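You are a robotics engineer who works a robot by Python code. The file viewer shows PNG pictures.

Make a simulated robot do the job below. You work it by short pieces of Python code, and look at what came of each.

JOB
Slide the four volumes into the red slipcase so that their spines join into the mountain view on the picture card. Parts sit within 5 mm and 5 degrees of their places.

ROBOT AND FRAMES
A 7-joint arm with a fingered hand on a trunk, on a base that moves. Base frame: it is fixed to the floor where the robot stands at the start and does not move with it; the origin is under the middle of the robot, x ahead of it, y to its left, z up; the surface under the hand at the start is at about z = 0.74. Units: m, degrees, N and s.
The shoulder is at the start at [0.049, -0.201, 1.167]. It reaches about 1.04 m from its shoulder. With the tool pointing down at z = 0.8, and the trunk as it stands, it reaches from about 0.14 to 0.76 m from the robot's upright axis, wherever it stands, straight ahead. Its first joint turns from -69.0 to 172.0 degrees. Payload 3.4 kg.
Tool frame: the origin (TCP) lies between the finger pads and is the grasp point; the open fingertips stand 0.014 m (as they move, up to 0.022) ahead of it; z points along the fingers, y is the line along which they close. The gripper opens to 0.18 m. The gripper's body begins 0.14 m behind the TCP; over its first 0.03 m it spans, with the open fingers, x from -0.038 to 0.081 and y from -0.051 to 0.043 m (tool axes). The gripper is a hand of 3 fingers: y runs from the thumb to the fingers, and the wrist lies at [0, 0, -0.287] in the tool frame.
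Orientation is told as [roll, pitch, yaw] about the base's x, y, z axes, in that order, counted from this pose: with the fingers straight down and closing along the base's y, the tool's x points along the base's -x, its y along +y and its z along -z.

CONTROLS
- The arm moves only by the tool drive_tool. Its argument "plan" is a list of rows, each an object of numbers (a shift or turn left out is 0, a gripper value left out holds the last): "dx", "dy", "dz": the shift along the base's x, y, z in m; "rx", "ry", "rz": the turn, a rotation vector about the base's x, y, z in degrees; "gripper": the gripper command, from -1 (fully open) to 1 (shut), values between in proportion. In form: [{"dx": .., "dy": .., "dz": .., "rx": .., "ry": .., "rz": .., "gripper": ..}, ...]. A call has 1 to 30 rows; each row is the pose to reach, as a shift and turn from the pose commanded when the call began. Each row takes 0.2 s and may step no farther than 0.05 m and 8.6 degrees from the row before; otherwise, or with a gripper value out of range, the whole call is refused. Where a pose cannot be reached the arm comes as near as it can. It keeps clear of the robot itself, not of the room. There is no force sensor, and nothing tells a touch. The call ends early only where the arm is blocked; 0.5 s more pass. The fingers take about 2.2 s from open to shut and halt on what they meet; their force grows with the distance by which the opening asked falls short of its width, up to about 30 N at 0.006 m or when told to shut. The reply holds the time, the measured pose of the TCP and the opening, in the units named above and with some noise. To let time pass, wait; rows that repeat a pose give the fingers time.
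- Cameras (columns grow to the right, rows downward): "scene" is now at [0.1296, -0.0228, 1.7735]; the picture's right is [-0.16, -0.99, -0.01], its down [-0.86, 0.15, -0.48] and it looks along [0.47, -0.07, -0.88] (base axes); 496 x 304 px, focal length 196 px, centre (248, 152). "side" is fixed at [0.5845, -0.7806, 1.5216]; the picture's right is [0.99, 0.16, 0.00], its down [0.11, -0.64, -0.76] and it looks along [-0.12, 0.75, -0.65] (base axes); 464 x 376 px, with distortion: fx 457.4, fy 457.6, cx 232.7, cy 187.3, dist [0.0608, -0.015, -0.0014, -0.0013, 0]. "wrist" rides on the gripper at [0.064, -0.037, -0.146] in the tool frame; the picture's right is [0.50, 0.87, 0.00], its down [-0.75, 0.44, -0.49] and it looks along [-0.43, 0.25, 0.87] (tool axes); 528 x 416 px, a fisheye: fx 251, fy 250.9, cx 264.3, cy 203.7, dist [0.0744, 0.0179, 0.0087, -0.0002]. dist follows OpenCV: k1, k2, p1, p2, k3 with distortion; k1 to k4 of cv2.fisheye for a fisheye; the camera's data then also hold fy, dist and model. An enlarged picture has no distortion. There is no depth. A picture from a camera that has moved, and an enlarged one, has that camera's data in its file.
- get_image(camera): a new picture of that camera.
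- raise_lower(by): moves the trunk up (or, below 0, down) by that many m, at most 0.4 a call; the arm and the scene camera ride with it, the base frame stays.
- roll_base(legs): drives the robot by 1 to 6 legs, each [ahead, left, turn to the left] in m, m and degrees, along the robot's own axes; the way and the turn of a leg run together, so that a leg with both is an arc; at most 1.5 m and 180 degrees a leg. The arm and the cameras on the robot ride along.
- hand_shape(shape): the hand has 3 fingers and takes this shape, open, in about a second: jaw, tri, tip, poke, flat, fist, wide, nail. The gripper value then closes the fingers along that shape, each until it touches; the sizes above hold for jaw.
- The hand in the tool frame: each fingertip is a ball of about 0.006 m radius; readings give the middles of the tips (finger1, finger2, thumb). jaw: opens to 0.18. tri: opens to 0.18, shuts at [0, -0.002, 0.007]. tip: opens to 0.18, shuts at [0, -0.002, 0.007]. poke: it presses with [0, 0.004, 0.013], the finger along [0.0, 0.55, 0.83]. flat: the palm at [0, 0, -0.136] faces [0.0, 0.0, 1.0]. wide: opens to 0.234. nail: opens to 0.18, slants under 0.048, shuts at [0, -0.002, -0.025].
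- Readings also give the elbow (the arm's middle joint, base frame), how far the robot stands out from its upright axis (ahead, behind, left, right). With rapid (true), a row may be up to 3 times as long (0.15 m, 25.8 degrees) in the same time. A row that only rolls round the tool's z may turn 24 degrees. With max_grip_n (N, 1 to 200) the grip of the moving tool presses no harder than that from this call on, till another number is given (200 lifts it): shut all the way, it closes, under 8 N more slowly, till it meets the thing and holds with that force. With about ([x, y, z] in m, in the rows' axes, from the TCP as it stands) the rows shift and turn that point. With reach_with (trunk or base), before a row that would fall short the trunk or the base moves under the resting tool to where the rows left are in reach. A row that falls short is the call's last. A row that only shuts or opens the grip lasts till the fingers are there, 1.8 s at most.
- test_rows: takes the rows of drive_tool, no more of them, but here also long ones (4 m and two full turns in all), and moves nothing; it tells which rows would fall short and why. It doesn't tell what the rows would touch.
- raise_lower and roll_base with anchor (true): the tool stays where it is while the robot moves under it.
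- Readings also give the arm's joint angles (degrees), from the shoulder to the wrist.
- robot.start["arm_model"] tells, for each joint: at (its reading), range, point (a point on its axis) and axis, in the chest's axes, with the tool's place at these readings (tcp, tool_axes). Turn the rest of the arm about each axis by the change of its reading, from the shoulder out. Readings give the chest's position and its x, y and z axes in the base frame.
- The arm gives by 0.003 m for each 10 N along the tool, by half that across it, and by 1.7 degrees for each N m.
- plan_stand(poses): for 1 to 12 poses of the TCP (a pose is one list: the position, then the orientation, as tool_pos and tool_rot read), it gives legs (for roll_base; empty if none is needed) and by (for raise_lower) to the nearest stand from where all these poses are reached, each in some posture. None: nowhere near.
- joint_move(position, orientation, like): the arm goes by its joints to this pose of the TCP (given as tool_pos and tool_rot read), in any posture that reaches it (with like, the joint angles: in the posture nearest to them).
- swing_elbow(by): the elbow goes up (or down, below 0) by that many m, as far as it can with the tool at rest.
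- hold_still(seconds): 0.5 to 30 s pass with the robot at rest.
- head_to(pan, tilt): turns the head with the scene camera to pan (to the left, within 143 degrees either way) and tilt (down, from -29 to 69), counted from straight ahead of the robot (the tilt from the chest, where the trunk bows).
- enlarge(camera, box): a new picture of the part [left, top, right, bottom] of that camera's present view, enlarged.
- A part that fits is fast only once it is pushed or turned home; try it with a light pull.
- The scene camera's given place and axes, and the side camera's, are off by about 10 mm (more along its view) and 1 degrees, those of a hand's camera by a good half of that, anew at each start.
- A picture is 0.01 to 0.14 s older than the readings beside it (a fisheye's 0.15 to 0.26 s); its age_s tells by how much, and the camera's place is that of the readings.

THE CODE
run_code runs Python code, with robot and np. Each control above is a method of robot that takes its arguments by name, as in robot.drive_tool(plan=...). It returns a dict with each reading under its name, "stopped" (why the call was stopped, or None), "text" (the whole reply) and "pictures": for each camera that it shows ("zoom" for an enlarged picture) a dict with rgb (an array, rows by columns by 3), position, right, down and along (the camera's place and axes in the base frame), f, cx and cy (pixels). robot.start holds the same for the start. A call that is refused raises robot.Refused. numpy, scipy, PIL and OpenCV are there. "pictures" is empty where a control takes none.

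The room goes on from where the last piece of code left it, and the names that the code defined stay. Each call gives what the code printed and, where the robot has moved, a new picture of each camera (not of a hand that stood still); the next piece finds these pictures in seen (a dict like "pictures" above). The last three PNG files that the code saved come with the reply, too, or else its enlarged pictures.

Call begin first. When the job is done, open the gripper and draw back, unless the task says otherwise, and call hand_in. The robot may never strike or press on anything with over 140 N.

Request:
begin()

```text
The code runs in /workdir/runs/start0.
time: 0.0
tool_pos: [0.3277, -0.4384, 1.096]
tool_rot: [0.2, 0.0, 0.1]
gripper_width: 0.1798
shape: jaw
fingertips: [[0.0826, 0.0482, 0.0069], [-0.0835, 0.0478, 0.0071], [0.0006, -0.0953, 0.0085]]
joint angles: [42.3, 98.3, -7.1, 111.0, -72.0, 115.0, 111.7]
elbow: [0.0428, -0.5805, 1.2284]
trunk travel left (down, up): [-0.275, 0.267]
robot x, y, heading: [-0.0052, 0.0008, 0.3]
stands out: [0.42, 0.256, 0.237, 0.662]
chest position: [0.0319, -0.0068, 1.1688]
chest axes: [[0.9952, 0.0006, -0.0975], [0.0, 1.0, 0.0061], [0.0975, -0.0061, 0.9952]]
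head pan, tilt: [-9.5, 61.2]
at 0 s; pictures: scene, wrist, side
```

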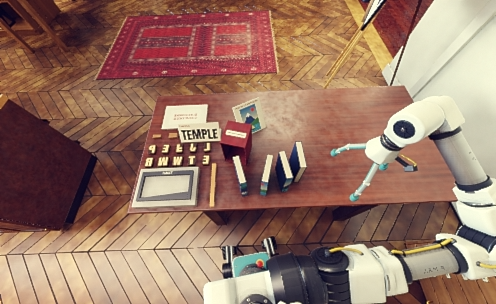

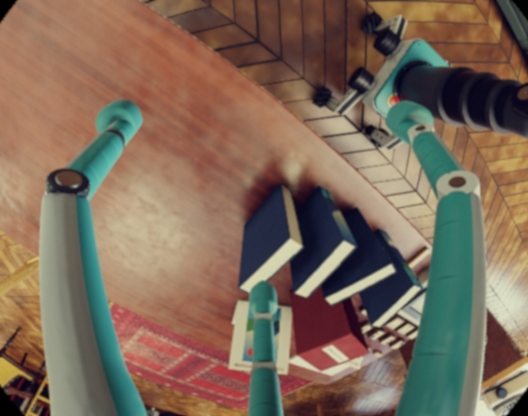

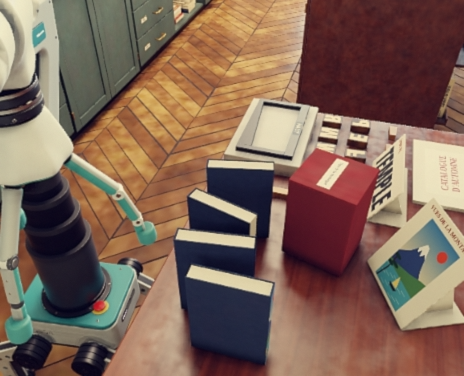

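```python
from PIL import Image
import json
print(robot.start.keys())
print(robot.start['arm_model'])
r=robot.enlarge(camera='scene',box=[205,90,325,210])
Image.fromarray(r['pictures']['zoom']['rgb']).save('a.png')
print({k:v for k,v in r['pictures']['zoom'].items() if k!='rgb'}, r['pictures']['zoom']['rgb'].shape)
r2=robot.enlarge(camera='side',box=[160,130,464,376])
Image.fromarray(r2['pictures']['zoom']['rgb']).save('b.png')
print({k:v for k,v in r2['pictures']['zoom'].items() if k!='rgb'}, r2['pictures']['zoom']['rgb'].shape)
r3=robot.enlarge(camera='side',box=[360,190,464,330])
Image.fromarray(r3['pictures']['zoom']['rgb']).save('c.png')
```

```text
dict_keys(['stopped', 'text', 'time', 'tool_pos', 'tool_rot', 'gripper_width', 'shape', 'fingertips', 'joint angles', 'elbow', 'trunk travel left (down, up)', 'robot x, y, heading', 'stands out', 'chest position', 'chest axes', 'head pan, tilt', 'pictures', 'arm_model'])
{'at': [42.28, 98.3, -7.13, 111.0, -71.96, 114.97, 111.74], 'range': [[-66.0, 170.0], [-23.0, 147.0], [-147.0, 147.0], [2.0, 144.0], [-164.0, 164.0], [-115.0, 115.0], [-172.0, 172.0]], 'point': [[0.0178, -0.1189, 0.0012], [0.0178, -0.1939, 0.0016], [0.0065, -0.308, 0.0146], [0.0063, -0.5748, 0.0635], [0.1033, -0.5659, 0.1303], [0.2713, -0.4221, 0.2479], [0.2768, -0.4227, 0.1931]], 'axis': [[-0.0006, -1.0, 0.0061], [-0.7387, -0.0036, -0.674], [-0.0979, -0.9888, 0.1126], [-0.5701, 0.1485, 0.8081], [0.7966, 0.3405, 0.4995], [-0.3676, 0.9288, -0.0468], [0.0986, -0.0111, -0.9951]], 'slides': [False, False, False, False, False, False, False], 'tcp': [0.2997, -0.4253, -0.0379], 'tool_axes': [[-0.9951, -0.0001, -0.0987], [0.001, 0.9999, -0.0111], [0.0986, -0.0111, -0.9951]]}
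{'position': array([ 0.1296, -0.0228,  1.7735]), 'right': array([-0.1649, -0.9863, -0.0057]), 'down': array([-0.8648,  0.1474, -0.4801]), 'along': array([ 0.4743, -0.0742, -0.8772]), 'f': 497.4, 'cx': 204.9, 'cy': 157.1, 'age_s': 0.126} (304, 496, 3)
{'position': array([ 0.5845, -0.7806,  1.5216]), 'right': array([0.9865, 0.1637, 0.    ]), 'down': array([ 0.1061, -0.6396, -0.7613]), 'along': array([-0.1246,  0.751 , -0.6484]), 'f': 705.5, 'cx': 111.6, 'cy': 89.9, 'age_s': 0.127} (380, 464, 3)
at 0 s; pictures: a.png, b.png, c.png
```

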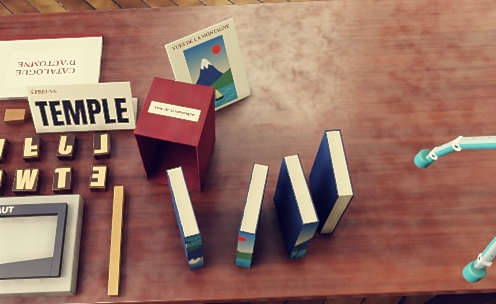

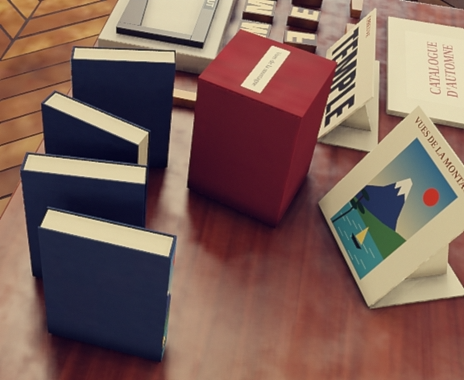

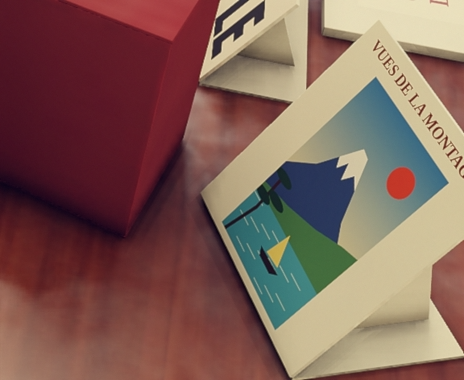

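```python
def zoom(cam,box,name,scale=2):
    r=robot.enlarge(camera=cam,box=box)
    p=r['pictures']['zoom']
    im=Image.fromarray(p['rgb'])
    im=im.resize((im.width*scale,im.height*scale),Image.BICUBIC)
    im.save(name)
    print(name,{k:v for k,v in p.items() if k!='rgb'}, p['rgb'].shape)
    return p
z1=zoom('scene',[228,140,311,200],'a.png')
z2=zoom('scene',[205,115,288,166],'b.png')
z3=zoom('side',[165,150,305,376],'c.png')
```

```text
a.png {'position': array([ 0.1296, -0.0228,  1.7735]), 'right': array([-0.1649, -0.9863, -0.0057]), 'down': array([-0.8648,  0.1474, -0.4801]), 'along': array([ 0.4743, -0.0742, -0.8772]), 'f': 994.7, 'cx': 139.1, 'cy': 60.8, 'age_s': 0.126} (304, 496, 3)
b.png {'position': array([ 0.1296, -0.0228,  1.7735]), 'right': array([-0.1649, -0.9863, -0.0057]), 'down': array([-0.8648,  0.1474, -0.4801]), 'along': array([ 0.4743, -0.0742, -0.8772]), 'f': 1170.3, 'cx': 256.9, 'cy': 220.5, 'age_s': 0.126} (304, 496, 3)
c.png {'position': array([ 0.5845, -0.7806,  1.5216]), 'right': array([0.9865, 0.1637, 0.    ]), 'down': array([ 0.1061, -0.6396, -0.7613]), 'along': array([-0.1246,  0.751 , -0.6484]), 'f': 775.3, 'cx': 227.9, 'cy': 63.0, 'age_s': 0.127} (380, 464, 3)
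at 0 s; pictures: a.png, b.png, c.png
```

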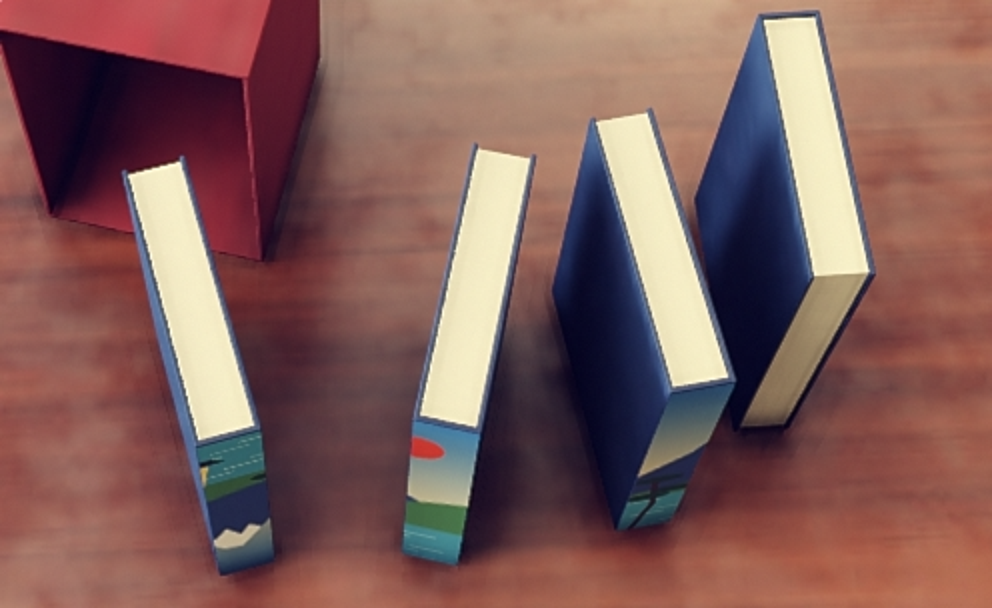

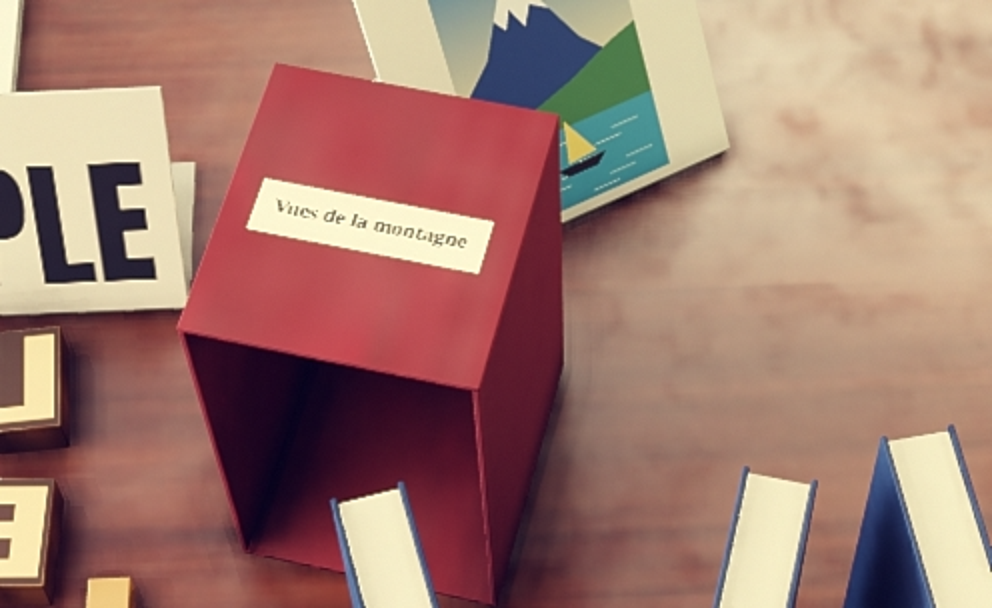

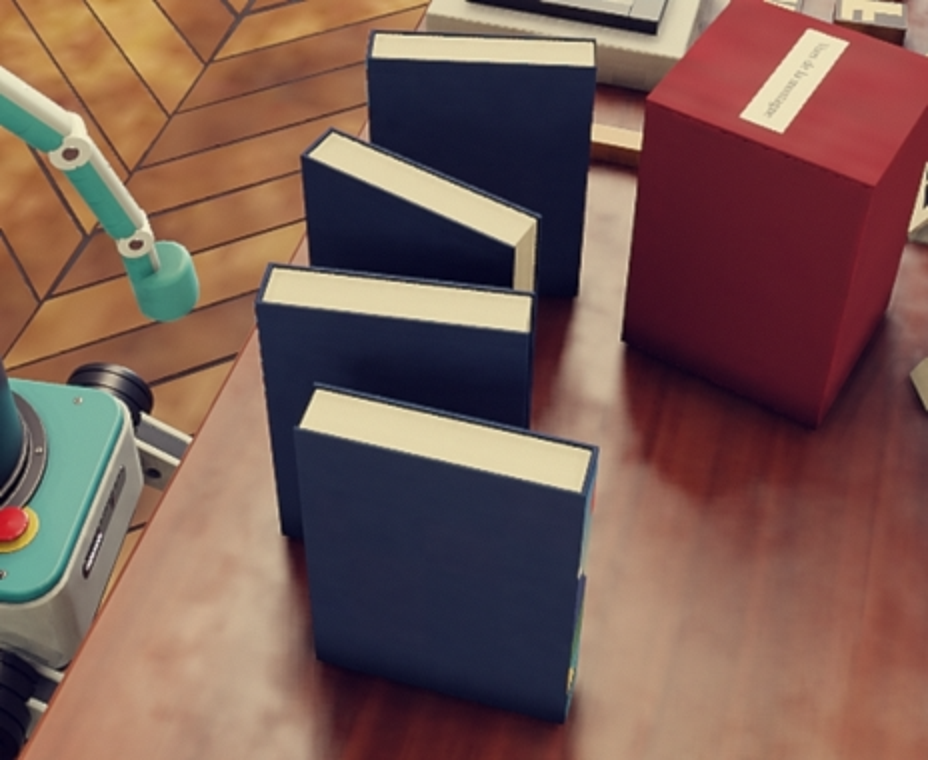

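```python
import cv2
from scipy.spatial.transform import Rotation as Rot
np.set_printoptions(precision=4,suppress=True,linewidth=150)
def ray(p,u,v,s=1):
    u=(u+0.5)/s-0.5; v=(v+0.5)/s-0.5
    if 'dist' in p and p.get('dist') is not None:
        K=np.array([[p['f'],0,p['cx']],[0,p.get('fy',p['f']),p['cy']],[0,0,1]])
        pt=np.array([[[u,v]]],float)
        if 'fish' in str(p.get('model','')):
            x,y=cv2.fisheye.undistortPoints(pt,K,np.array(p['dist'],float))[0,0]
        else:
            x,y=cv2.undistortPoints(pt,K,np.array(p['dist'],float))[0,0]
    else:
        x=(u-p['cx'])/p['f']; y=(v-p['cy'])/p['f']
    d=np.array(p['right'])*x+np.array(p['down'])*y+np.array(p['along'])
    return np.array(p['position']),d/np.linalg.norm(d)
def atz(p,u,v,z,s=1):
    o,d=ray(p,u,v,s); return o+d*(z-o[2])/d[2]
def tri(*rays):
    A=np.zeros((3,3));b=np.zeros(3)
    for o,d in rays:
        M=np.eye(3)-np.outer(d,d);A+=M;b+=M@o
    x=np.linalg.solve(A,b)
    return x,[round(float(np.linalg.norm(np.cross(x-o,d))),4) for o,d in rays]
pairs={
'D top far-left':((758,13),(599,446)),
'D top far-right':((819,11),(585,492)),
'D top near-left':((811,278),(315,384)),
'D top near-right':((875,274),(296,428)),
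'D bot near-right':((790,428),(316,659)),
'C top near-left':((669,391),(270,264)),
'C top near-right':((736,381),(257,303)),
'C top far-left':((592,119),(536,291)),
'C top far-right':((651,108),(532,334)),
'C bot near-right':((671,524),(282,535)),
'B top near-left':((415,420),(331,129)),
'B top near-right':((483,430),(302,156)),
'B top far-left':((475,144),(542,215)),
'B top far-right':((535,155),(516,248)),
'A top near-left':((195,445),(372,30)),
'A top near-right':((260,429),(367,58)),
'A top far-left':((123,171),(595,39)),
'A top far-right':((184,156),(596,68)),
'S top front right':((246,78),(647,98)),
'S bot front right':((262,261),(622,339)),
}
for k,(a,b) in pairs.items():
    print(k,*tri(ray(z1,*a,2),ray(z3,*b,2)))
pairs2={'S top front right':((478,389),(647,98)),'S top back right':((560,114),(875,186)),'S bot back right':((563,368),(817,427)),'S top front left':((179,328),(738,-3))}
for k,(a,b) in pairs2.items():
    print(k,*tri(ray(z2,*a,2),ray(z3,*b,2)))
print(robot.start['pictures']['wrist'].keys())
```

```text
D top far-left [ 0.5828 -0.3313  0.9579] [0.0079, 0.0079]
D top far-right [ 0.5785 -0.3595  0.96  ] [0.0072, 0.0072]
D top near-left [ 0.4465 -0.3169  0.9563] [0.0068, 0.0068]
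D top near-right [ 0.4437 -0.345   0.9575] [0.0062, 0.0062]
D bot near-right [ 0.4414 -0.3482  0.7651] [0.0053, 0.0053]
C top near-left [ 0.4052 -0.2412  0.9542] [0.0074, 0.0074]
C top near-right [ 0.4053 -0.2705  0.9554] [0.0064, 0.0064]
C top far-left [ 0.5416 -0.2392  0.956 ] [0.0069, 0.0069]
C top far-right [ 0.5431 -0.2679  0.9557] [0.0067, 0.0067]
C bot near-right [ 0.4026 -0.2729  0.7615] [0.0047, 0.0047]
B top near-left [ 0.4112 -0.1294  0.9521] [0.0073, 0.0073]
B top near-right [ 0.4012 -0.1572  0.9543] [0.0072, 0.0072]
B top far-left [ 0.5379 -0.1827  0.9552] [0.0072, 0.0072]
B top far-right [ 0.5277 -0.2091  0.9548] [0.0073, 0.0073]
A top near-left [ 0.4153 -0.0337  0.9524] [0.0077, 0.0077]
A top near-right [ 0.418  -0.0623  0.9527] [0.0074, 0.0074]
A top far-left [ 0.5512 -0.0198  0.9529] [0.0082, 0.0082]
A top far-right [ 0.5544 -0.0486  0.9531] [0.008, 0.008]
S top front right [ 0.5862 -0.0828  0.9618] [0.0077, 0.0077]
S bot front right [ 0.5852 -0.0872  0.7601] [0.0065, 0.0065]
S top front right [ 0.5861 -0.0836  0.9624] [0.0076, 0.0076]
S top back right [ 0.7118 -0.1388  0.9638] [0.0081, 0.0081]
S bot back right [ 0.709  -0.1411  0.7608] [0.0051, 0.0051]
S top front left [0.6356 0.0314 0.9587] [0.0085, 0.0085]
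dict_keys(['position', 'right', 'down', 'along', 'f', 'cx', 'cy', 'fy', 'dist', 'model', 'age_s', 'rgb'])
at 0 s; pictures: none, as the robot has not moved
```

```python
R0=np.diag([-1.,1,-1])
def rpy2R(rpy): return Rot.from_euler('xyz',rpy,degrees=True).as_matrix()@R0
def R2rpy(R): return Rot.from_matrix(R@R0.T).as_euler('xyz',degrees=True)
S={'last':robot.start,'p':np.array(robot.start['tool_pos']),'R':rpy2R(robot.start['tool_rot'])}
def show(r,keys=('time','tool_pos','tool_rot','gripper_width','joint angles','elbow')):
    print(' | '.join(f"{k}: {r.get(k)}" for k in keys), '| stopped:',r['stopped'])
def sync(r):
    S['last']=r;S['p']=np.array(r['tool_pos']);S['R']=rpy2R(r['tool_rot'])
def rows_to(p,R,step=0.03,astep=6,g=None,p0=None,Rs=None):
    p0=S['p'] if p0 is None else p0; Rs=S['R'] if Rs is None else Rs
    d=np.array(p)-p0; rv=Rot.from_matrix(R@Rs.T).as_rotvec(degrees=True)
    n=max(1,int(np.ceil(max(np.linalg.norm(d)/step,np.linalg.norm(rv)/astep))))
    out=[]
    for i in range(1,n+1):
        t=i/n
        out.append((p0+d*t,Rot.from_rotvec(rv*t,degrees=True).as_matrix()@Rs))
    return out
def mkrows(poses,g=None):
    rows=[]
    for p,R in poses:
        d=p-S['p'];rv=Rot.from_matrix(R@S['R'].T).as_rotvec(degrees=True)
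        row=dict(dx=float(d[0]),dy=float(d[1]),dz=float(d[2]),rx=float(rv[0]),ry=float(rv[1]),rz=float(rv[2]))
        if g is not None: row['gripper']=float(g)
        rows.append(row)
    return rows
def follow(poses,g=None,quiet=False,**kw):
    for i in range(0,len(poses),30):
        ch=poses[i:i+30]
        r=robot.drive_tool(plan=mkrows(ch,g),**kw)
        S['last']=r
        err=np.linalg.norm(np.array(r['tool_pos'])-ch[-1][0])
        if r['stopped'] or err>0.01:
            print('!! short',err,r['text']); sync(r); raise RuntimeError('short')
        S['p'],S['R']=ch[-1][0].copy(),ch[-1][1].copy()
    if not quiet: show(r)
    return r
def move(p=None,R=None,step=0.03,astep=6,g=None,**kw):
    p=S['p'] if p is None else np.array(p,float); R=S['R'] if R is None else R
    return follow(rows_to(p,R,step,astep),g,**kw)
def grip(g,n=1,**kw):
    r=robot.drive_tool(plan=[{'gripper':float(g)}]*n,**kw); S['last']=r
    print('grip',r['gripper_width'],r['fingertips'],r['stopped']); return r
r=grip(0.3)
print(r['text'])
print(r['pictures'].keys())
r=move([0.50,-0.50,1.08],rpy2R([0,0,0]))
```

```text
grip 0.0616 [[0.0331, 0.019, 0.008], [-0.0326, 0.0189, 0.0077], [-0.0003, -0.0369, 0.0075]] None
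time: 3.2
tool_pos: [0.3275, -0.4373, 1.0962]
tool_rot: [0.2, 0.1, 0.1]
gripper_width: 0.0616
shape: jaw
fingertips: [[0.0331, 0.019, 0.008], [-0.0326, 0.0189, 0.0077], [-0.0003, -0.0369, 0.0075]]
joint angles: [40.2, 98.1, -4.7, 110.9, -71.8, 115.4, 112.1]
elbow: [0.0442, -0.5807, 1.2283]
joints allow a turn about the tool's z of: [90.0, -280.0]
trunk travel left (down, up): [-0.275, 0.267]
robot x, y, heading: [-0.0052, 0.0008, 0.3]
stands out: [0.407, 0.256, 0.237, 0.662]
chest position: [0.0319, -0.0068, 1.1688]
chest axes: [[0.9952, 0.0006, -0.0975], [0.0, 1.0, 0.0061], [0.0975, -0.006, 0.9952]]
head pan, tilt: [-9.5, 61.2]
dict_keys([])
time: 5.3 | tool_pos: [0.5025, -0.4988, 1.0812] | tool_rot: [0.1, 0.1, 0.1] | gripper_width: 0.0615 | joint angles: [-12.5, 122.7, 13.7, 79.7, -58.6, 89.1, 88.6] | elbow: [0.146, -0.5212, 1.363] | stopped: None
at 5 s; pictures: scene, wrist, side
```

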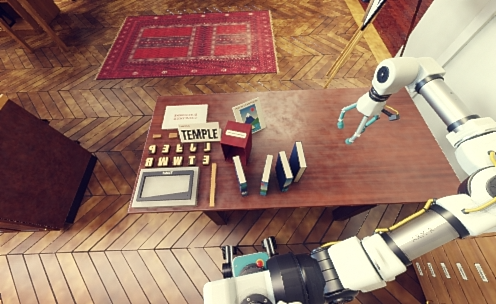

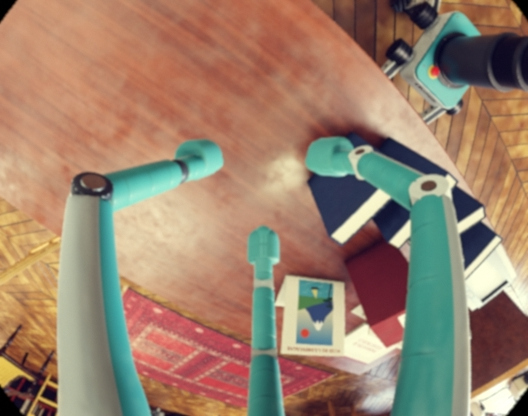

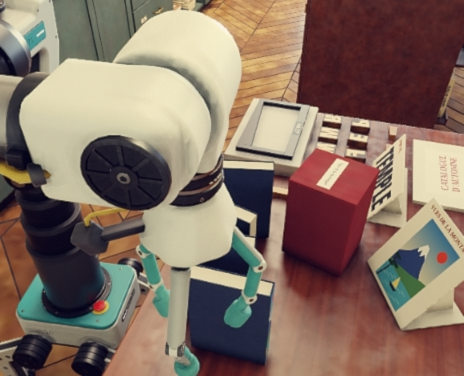

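```python
r=move([0.58,-0.36,1.06],rpy2R([0,0,60]))
r=grip(0.52)
h1=zoom('side',[120,100,360,340],'a.png')
h2=zoom('scene',[280,60,400,160],'b.png')
r=robot.get_image(camera='wrist')
w=r['pictures']['wrist'];print({k:v for k,v in w.items() if k!='rgb'})
Image.fromarray(w['rgb']).resize((1056,832),Image.BICUBIC).save('c.png')
```

```text
time: 8.7 | tool_pos: [0.5803, -0.3582, 1.0602] | tool_rot: [-0.1, -0.1, 59.8] | gripper_width: 0.0615 | joint angles: [-30.8, 133.9, 30.2, 79.4, -53.9, 83.2, 42.4] | elbow: [0.237, -0.4676, 1.3752] | stopped: None
grip 0.0429 [[0.0239, 0.014, 0.0079], [-0.0238, 0.0142, 0.0079], [0.0004, -0.0273, 0.0066]] None
a.png {'position': array([ 0.5845, -0.7806,  1.5216]), 'right': array([0.9865, 0.1637, 0.    ]), 'down': array([ 0.1061, -0.6396, -0.7613]), 'along': array([-0.1246,  0.751 , -0.6484]), 'f': 728.1, 'cx': 220.2, 'cy': 138.4, 'age_s': 0.106} (380, 464, 3)
b.png {'position': array([ 0.1324, -0.0211,  1.7732]), 'right': array([-0.1649, -0.9863, -0.0045]), 'down': array([-0.8655,  0.1469, -0.4789]), 'along': array([ 0.473 , -0.0751, -0.8779]), 'f': 596.8, 'cx': -31.7, 'cy': 279.7, 'age_s': 0.104} (304, 496, 3)
{'position': array([ 0.5788, -0.4326,  1.207 ]), 'right': array([-1.    ,  0.0025, -0.0009]), 'down': array([0.0017, 0.8699, 0.4932]), 'along': array([ 0.002 ,  0.4932, -0.8699]), 'f': 251.0, 'cx': 264.3, 'cy': 203.7, 'fy': 250.9, 'dist': array([ 0.0744,  0.0179,  0.0087, -0.0002]), 'model': 'fisheye', 'age_s': 0.223}
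at 10 s; pictures: scene, wrist, side, a.png, b.png, c.png
```

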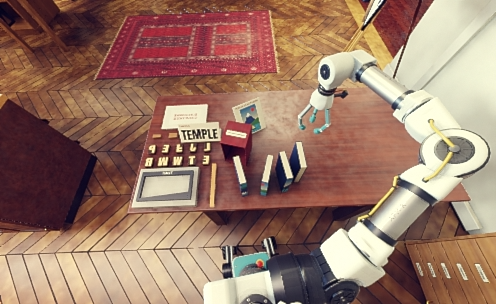

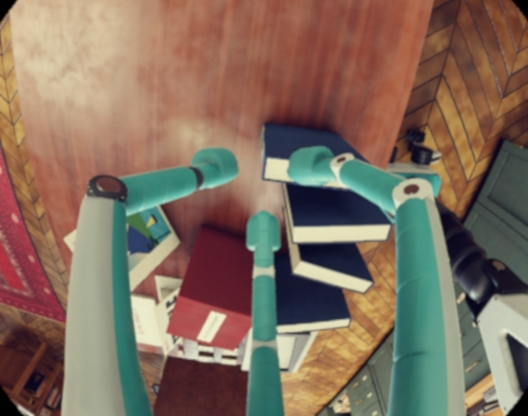

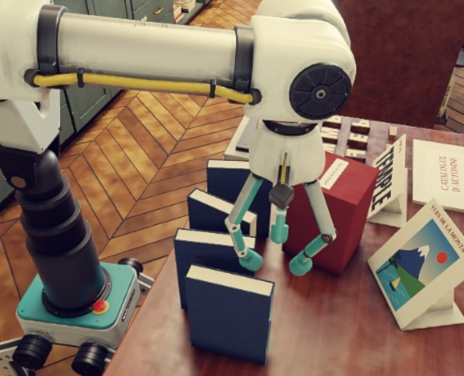

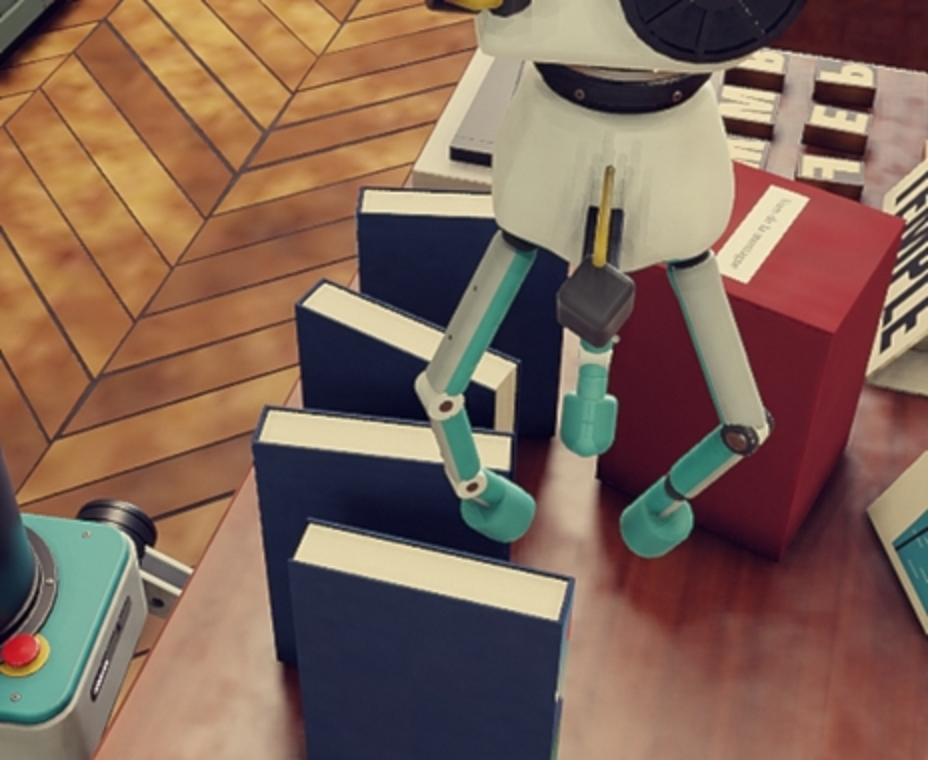

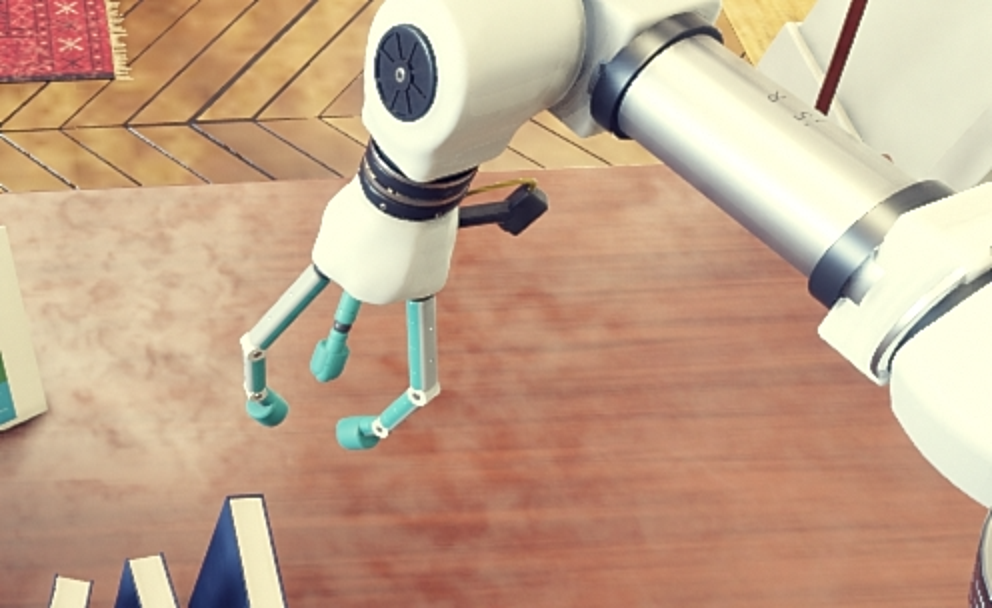

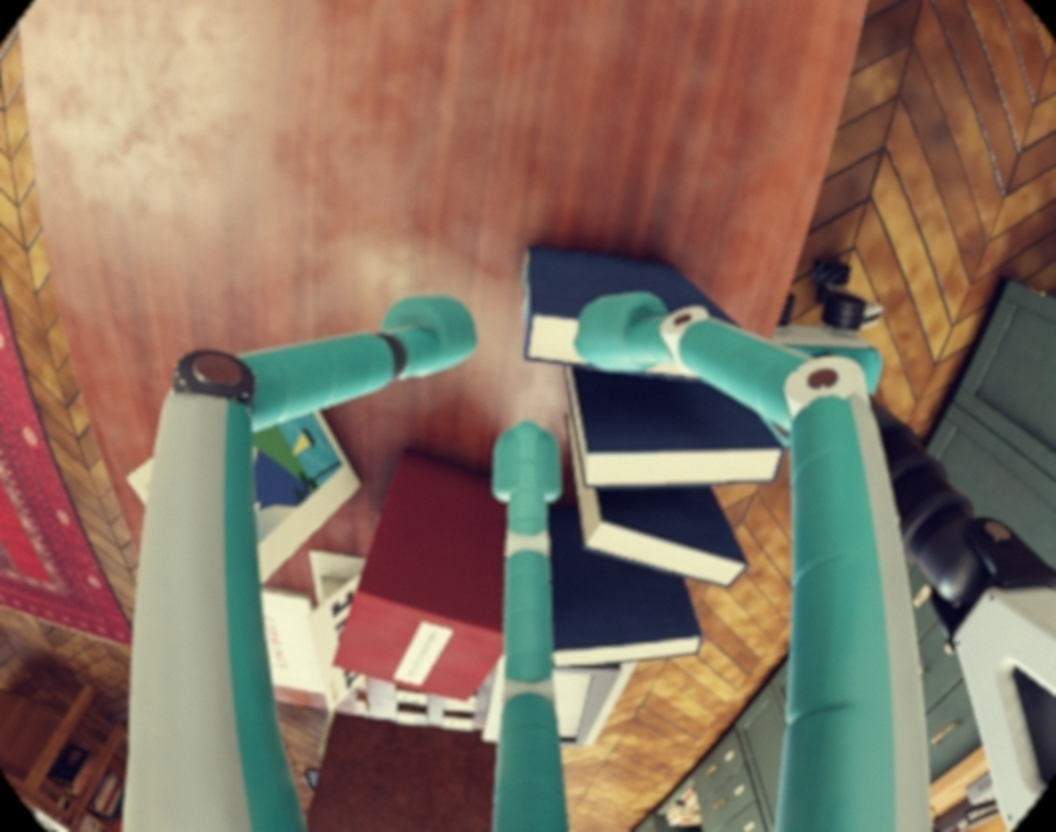

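```python
V={}
def snap(cam,name,box=None,scale=2,save=True):
    if box is None:
        r=robot.get_image(camera=cam); p=dict(r['pictures'][cam])
    else:
        r=robot.enlarge(camera=cam,box=[int(b) for b in box]); p=dict(r['pictures']['zoom'])
    p['cam']=cam;p['tool_pos']=r.get('tool_pos');p['tool_rot']=r.get('tool_rot');p['s']=scale
    V[name]=p
    if save:
        im=Image.fromarray(p['rgb']); im.resize((im.width*scale,im.height*scale),Image.BICUBIC).save(name+'.png')
    return p
for n,p,c in (('z1',z1,'scene'),('z2',z2,'scene'),('z3',z3,'side'),('h1',h1,'side'),('h2',h2,'scene')):
    p=dict(p);p['cam']=c;p['s']=2;V[n]=p
r=grip(-1)
r=move([0.52,-0.22,1.06],rpy2R([0,0,60]))
robot.hold_still(seconds=0.5)
p=snap('wrist','w1',[120,60,420,330]);print({k:v for k,v in p.items() if k!='rgb'},p['rgb'].shape)
r=move([0.50,-0.08,1.08],rpy2R([0,0,0]))
robot.hold_still(seconds=0.5)
p=snap('wrist','w2',[120,60,420,330]);print({k:v for k,v in p.items() if k!='rgb'},p['rgb'].shape)
```

```text
grip 0.1797 [[0.0847, 0.048, 0.0067], [-0.0839, 0.0486, 0.0068], [-0.0001, -0.0961, 0.0068]] None
time: 13.3 | tool_pos: [0.5185, -0.2189, 1.0607] | tool_rot: [-0.2, 0.0, 59.8] | gripper_width: 0.1798 | joint angles: [-30.0, 138.4, 38.6, 97.0, -53.4, 79.1, 63.9] | elbow: [0.2454, -0.4415, 1.3987] | stopped: None
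{'position': array([ 0.5169, -0.2927,  1.2068]), 'right': array([-1.    ,  0.0015, -0.0018]), 'down': array([0.0004, 0.8696, 0.4939]), 'along': array([ 0.0023,  0.4939, -0.8695]), 'f': 365.9, 'cx': 251.6, 'cy': 281.7, 'age_s': 0.23, 'cam': 'wrist', 'tool_pos': None, 'tool_rot': None, 's': 2} (528, 528, 3)
time: 16.4 | tool_pos: [0.4993, -0.0779, 1.0815] | tool_rot: [-0.2, 0.1, -0.3] | gripper_width: 0.1798 | joint angles: [-45.7, 147.1, 66.9, 94.8, -58.6, 88.2, 144.9] | elbow: [0.3193, -0.3838, 1.369] | stopped: None
{'position': array([ 0.4358, -0.1152,  1.2277]), 'right': array([-0.4973,  0.8676, -0.0007]), 'down': array([0.757 , 0.4343, 0.4883]), 'along': array([ 0.4239,  0.2422, -0.8728]), 'f': 365.9, 'cx': 251.6, 'cy': 281.7, 'age_s': 0.215, 'cam': 'wrist', 'tool_pos': None, 'tool_rot': None, 's': 2} (528, 528, 3)
at 17 s; pictures: scene, wrist, side, w1.png, w2.png
```

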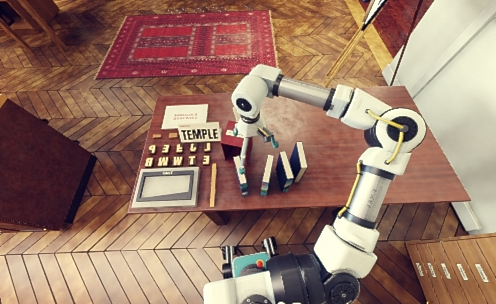

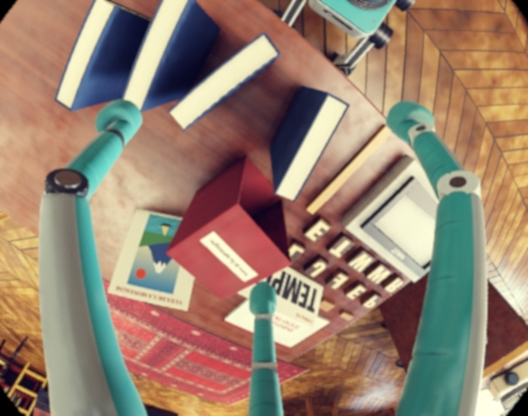

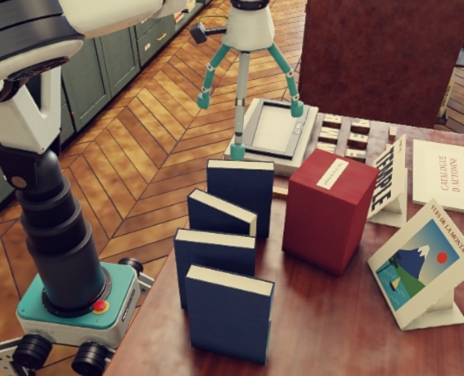

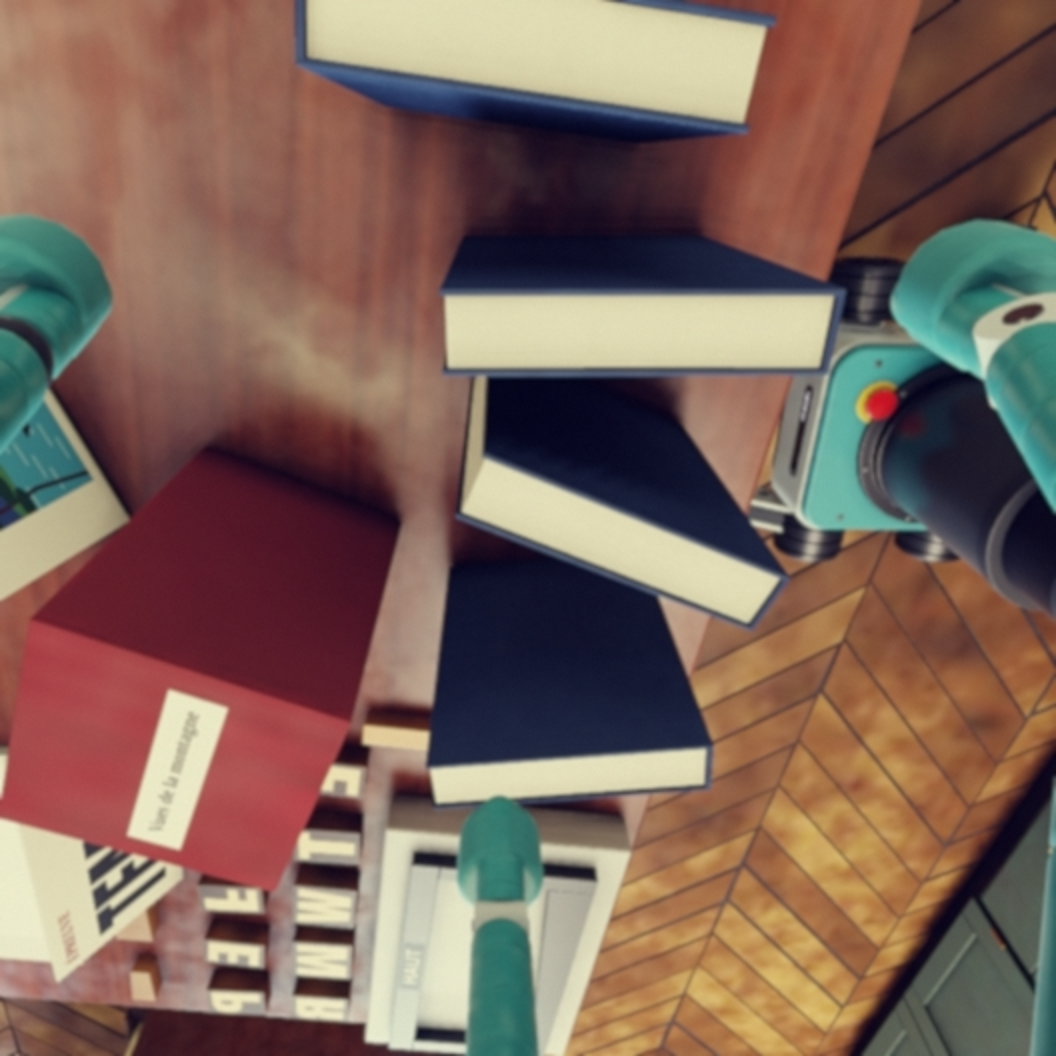

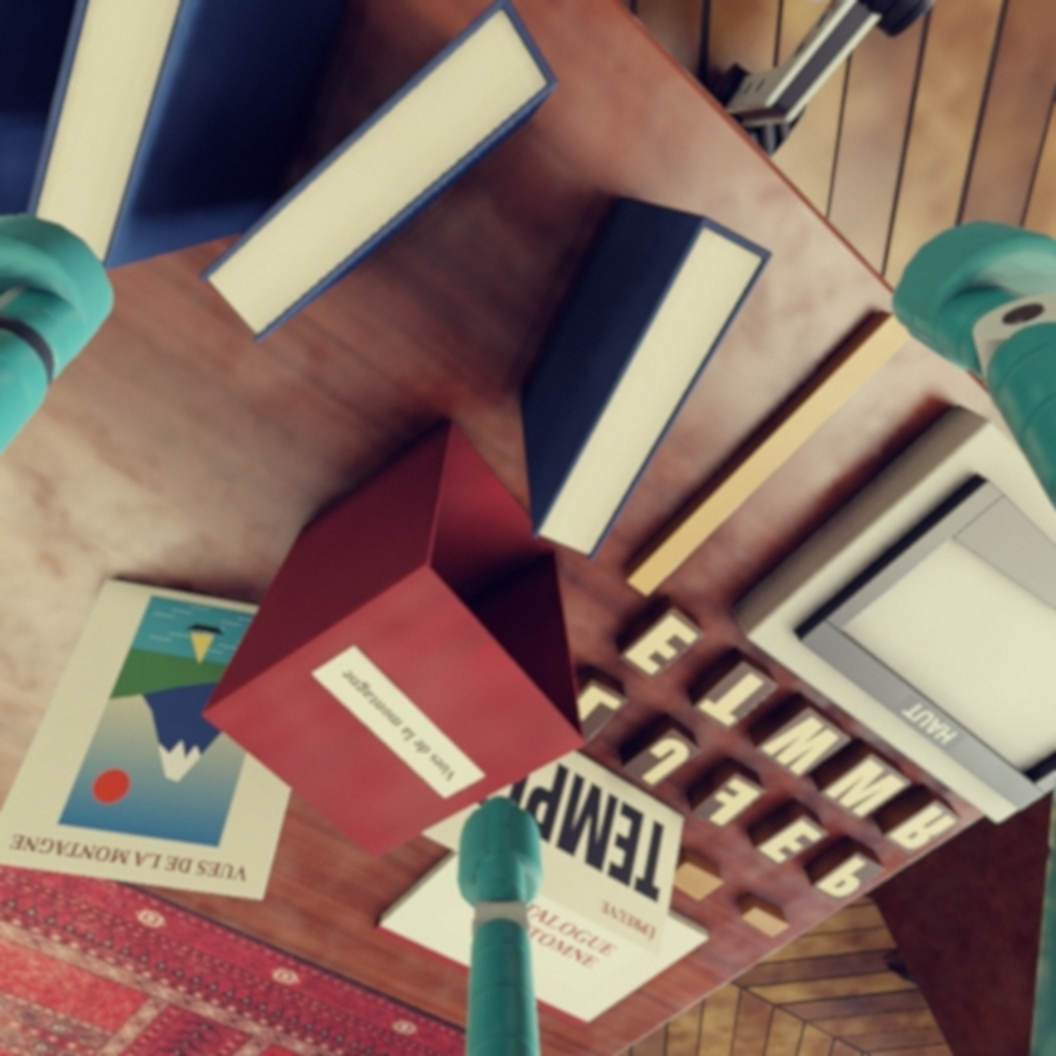

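```python
r=move([0.52,-0.20,1.10],rpy2R([0,0,140]))
robot.hold_still(seconds=0.5)
p=snap('wrist','w3',[110,30,420,330])
r=move([0.42,-0.30,1.10],rpy2R([0,0,30]))
robot.hold_still(seconds=0.5)
p=snap('wrist','w4',[110,60,420,360])
```

```text
time: 22.3 | tool_pos: [0.5199, -0.1979, 1.1002] | tool_rot: [-0.4, -0.2, 139.8] | gripper_width: 0.1798 | joint angles: [-45.2, 133.7, 67.4, 92.5, -63.8, 95.7, -7.5] | elbow: [0.2808, -0.4589, 1.3407] | stopped: None
time: 27.1 | tool_pos: [0.419, -0.2983, 1.1018] | tool_rot: [-0.1, -0.2, 30.2] | gripper_width: 0.1798 | joint angles: [-26.1, 115.8, 52.6, 108.4, -63.8, 99.1, 98.0] | elbow: [0.1642, -0.5368, 1.3227] | stopped: None
at 28 s; pictures: scene, wrist, side, w3.png, w4.png
```

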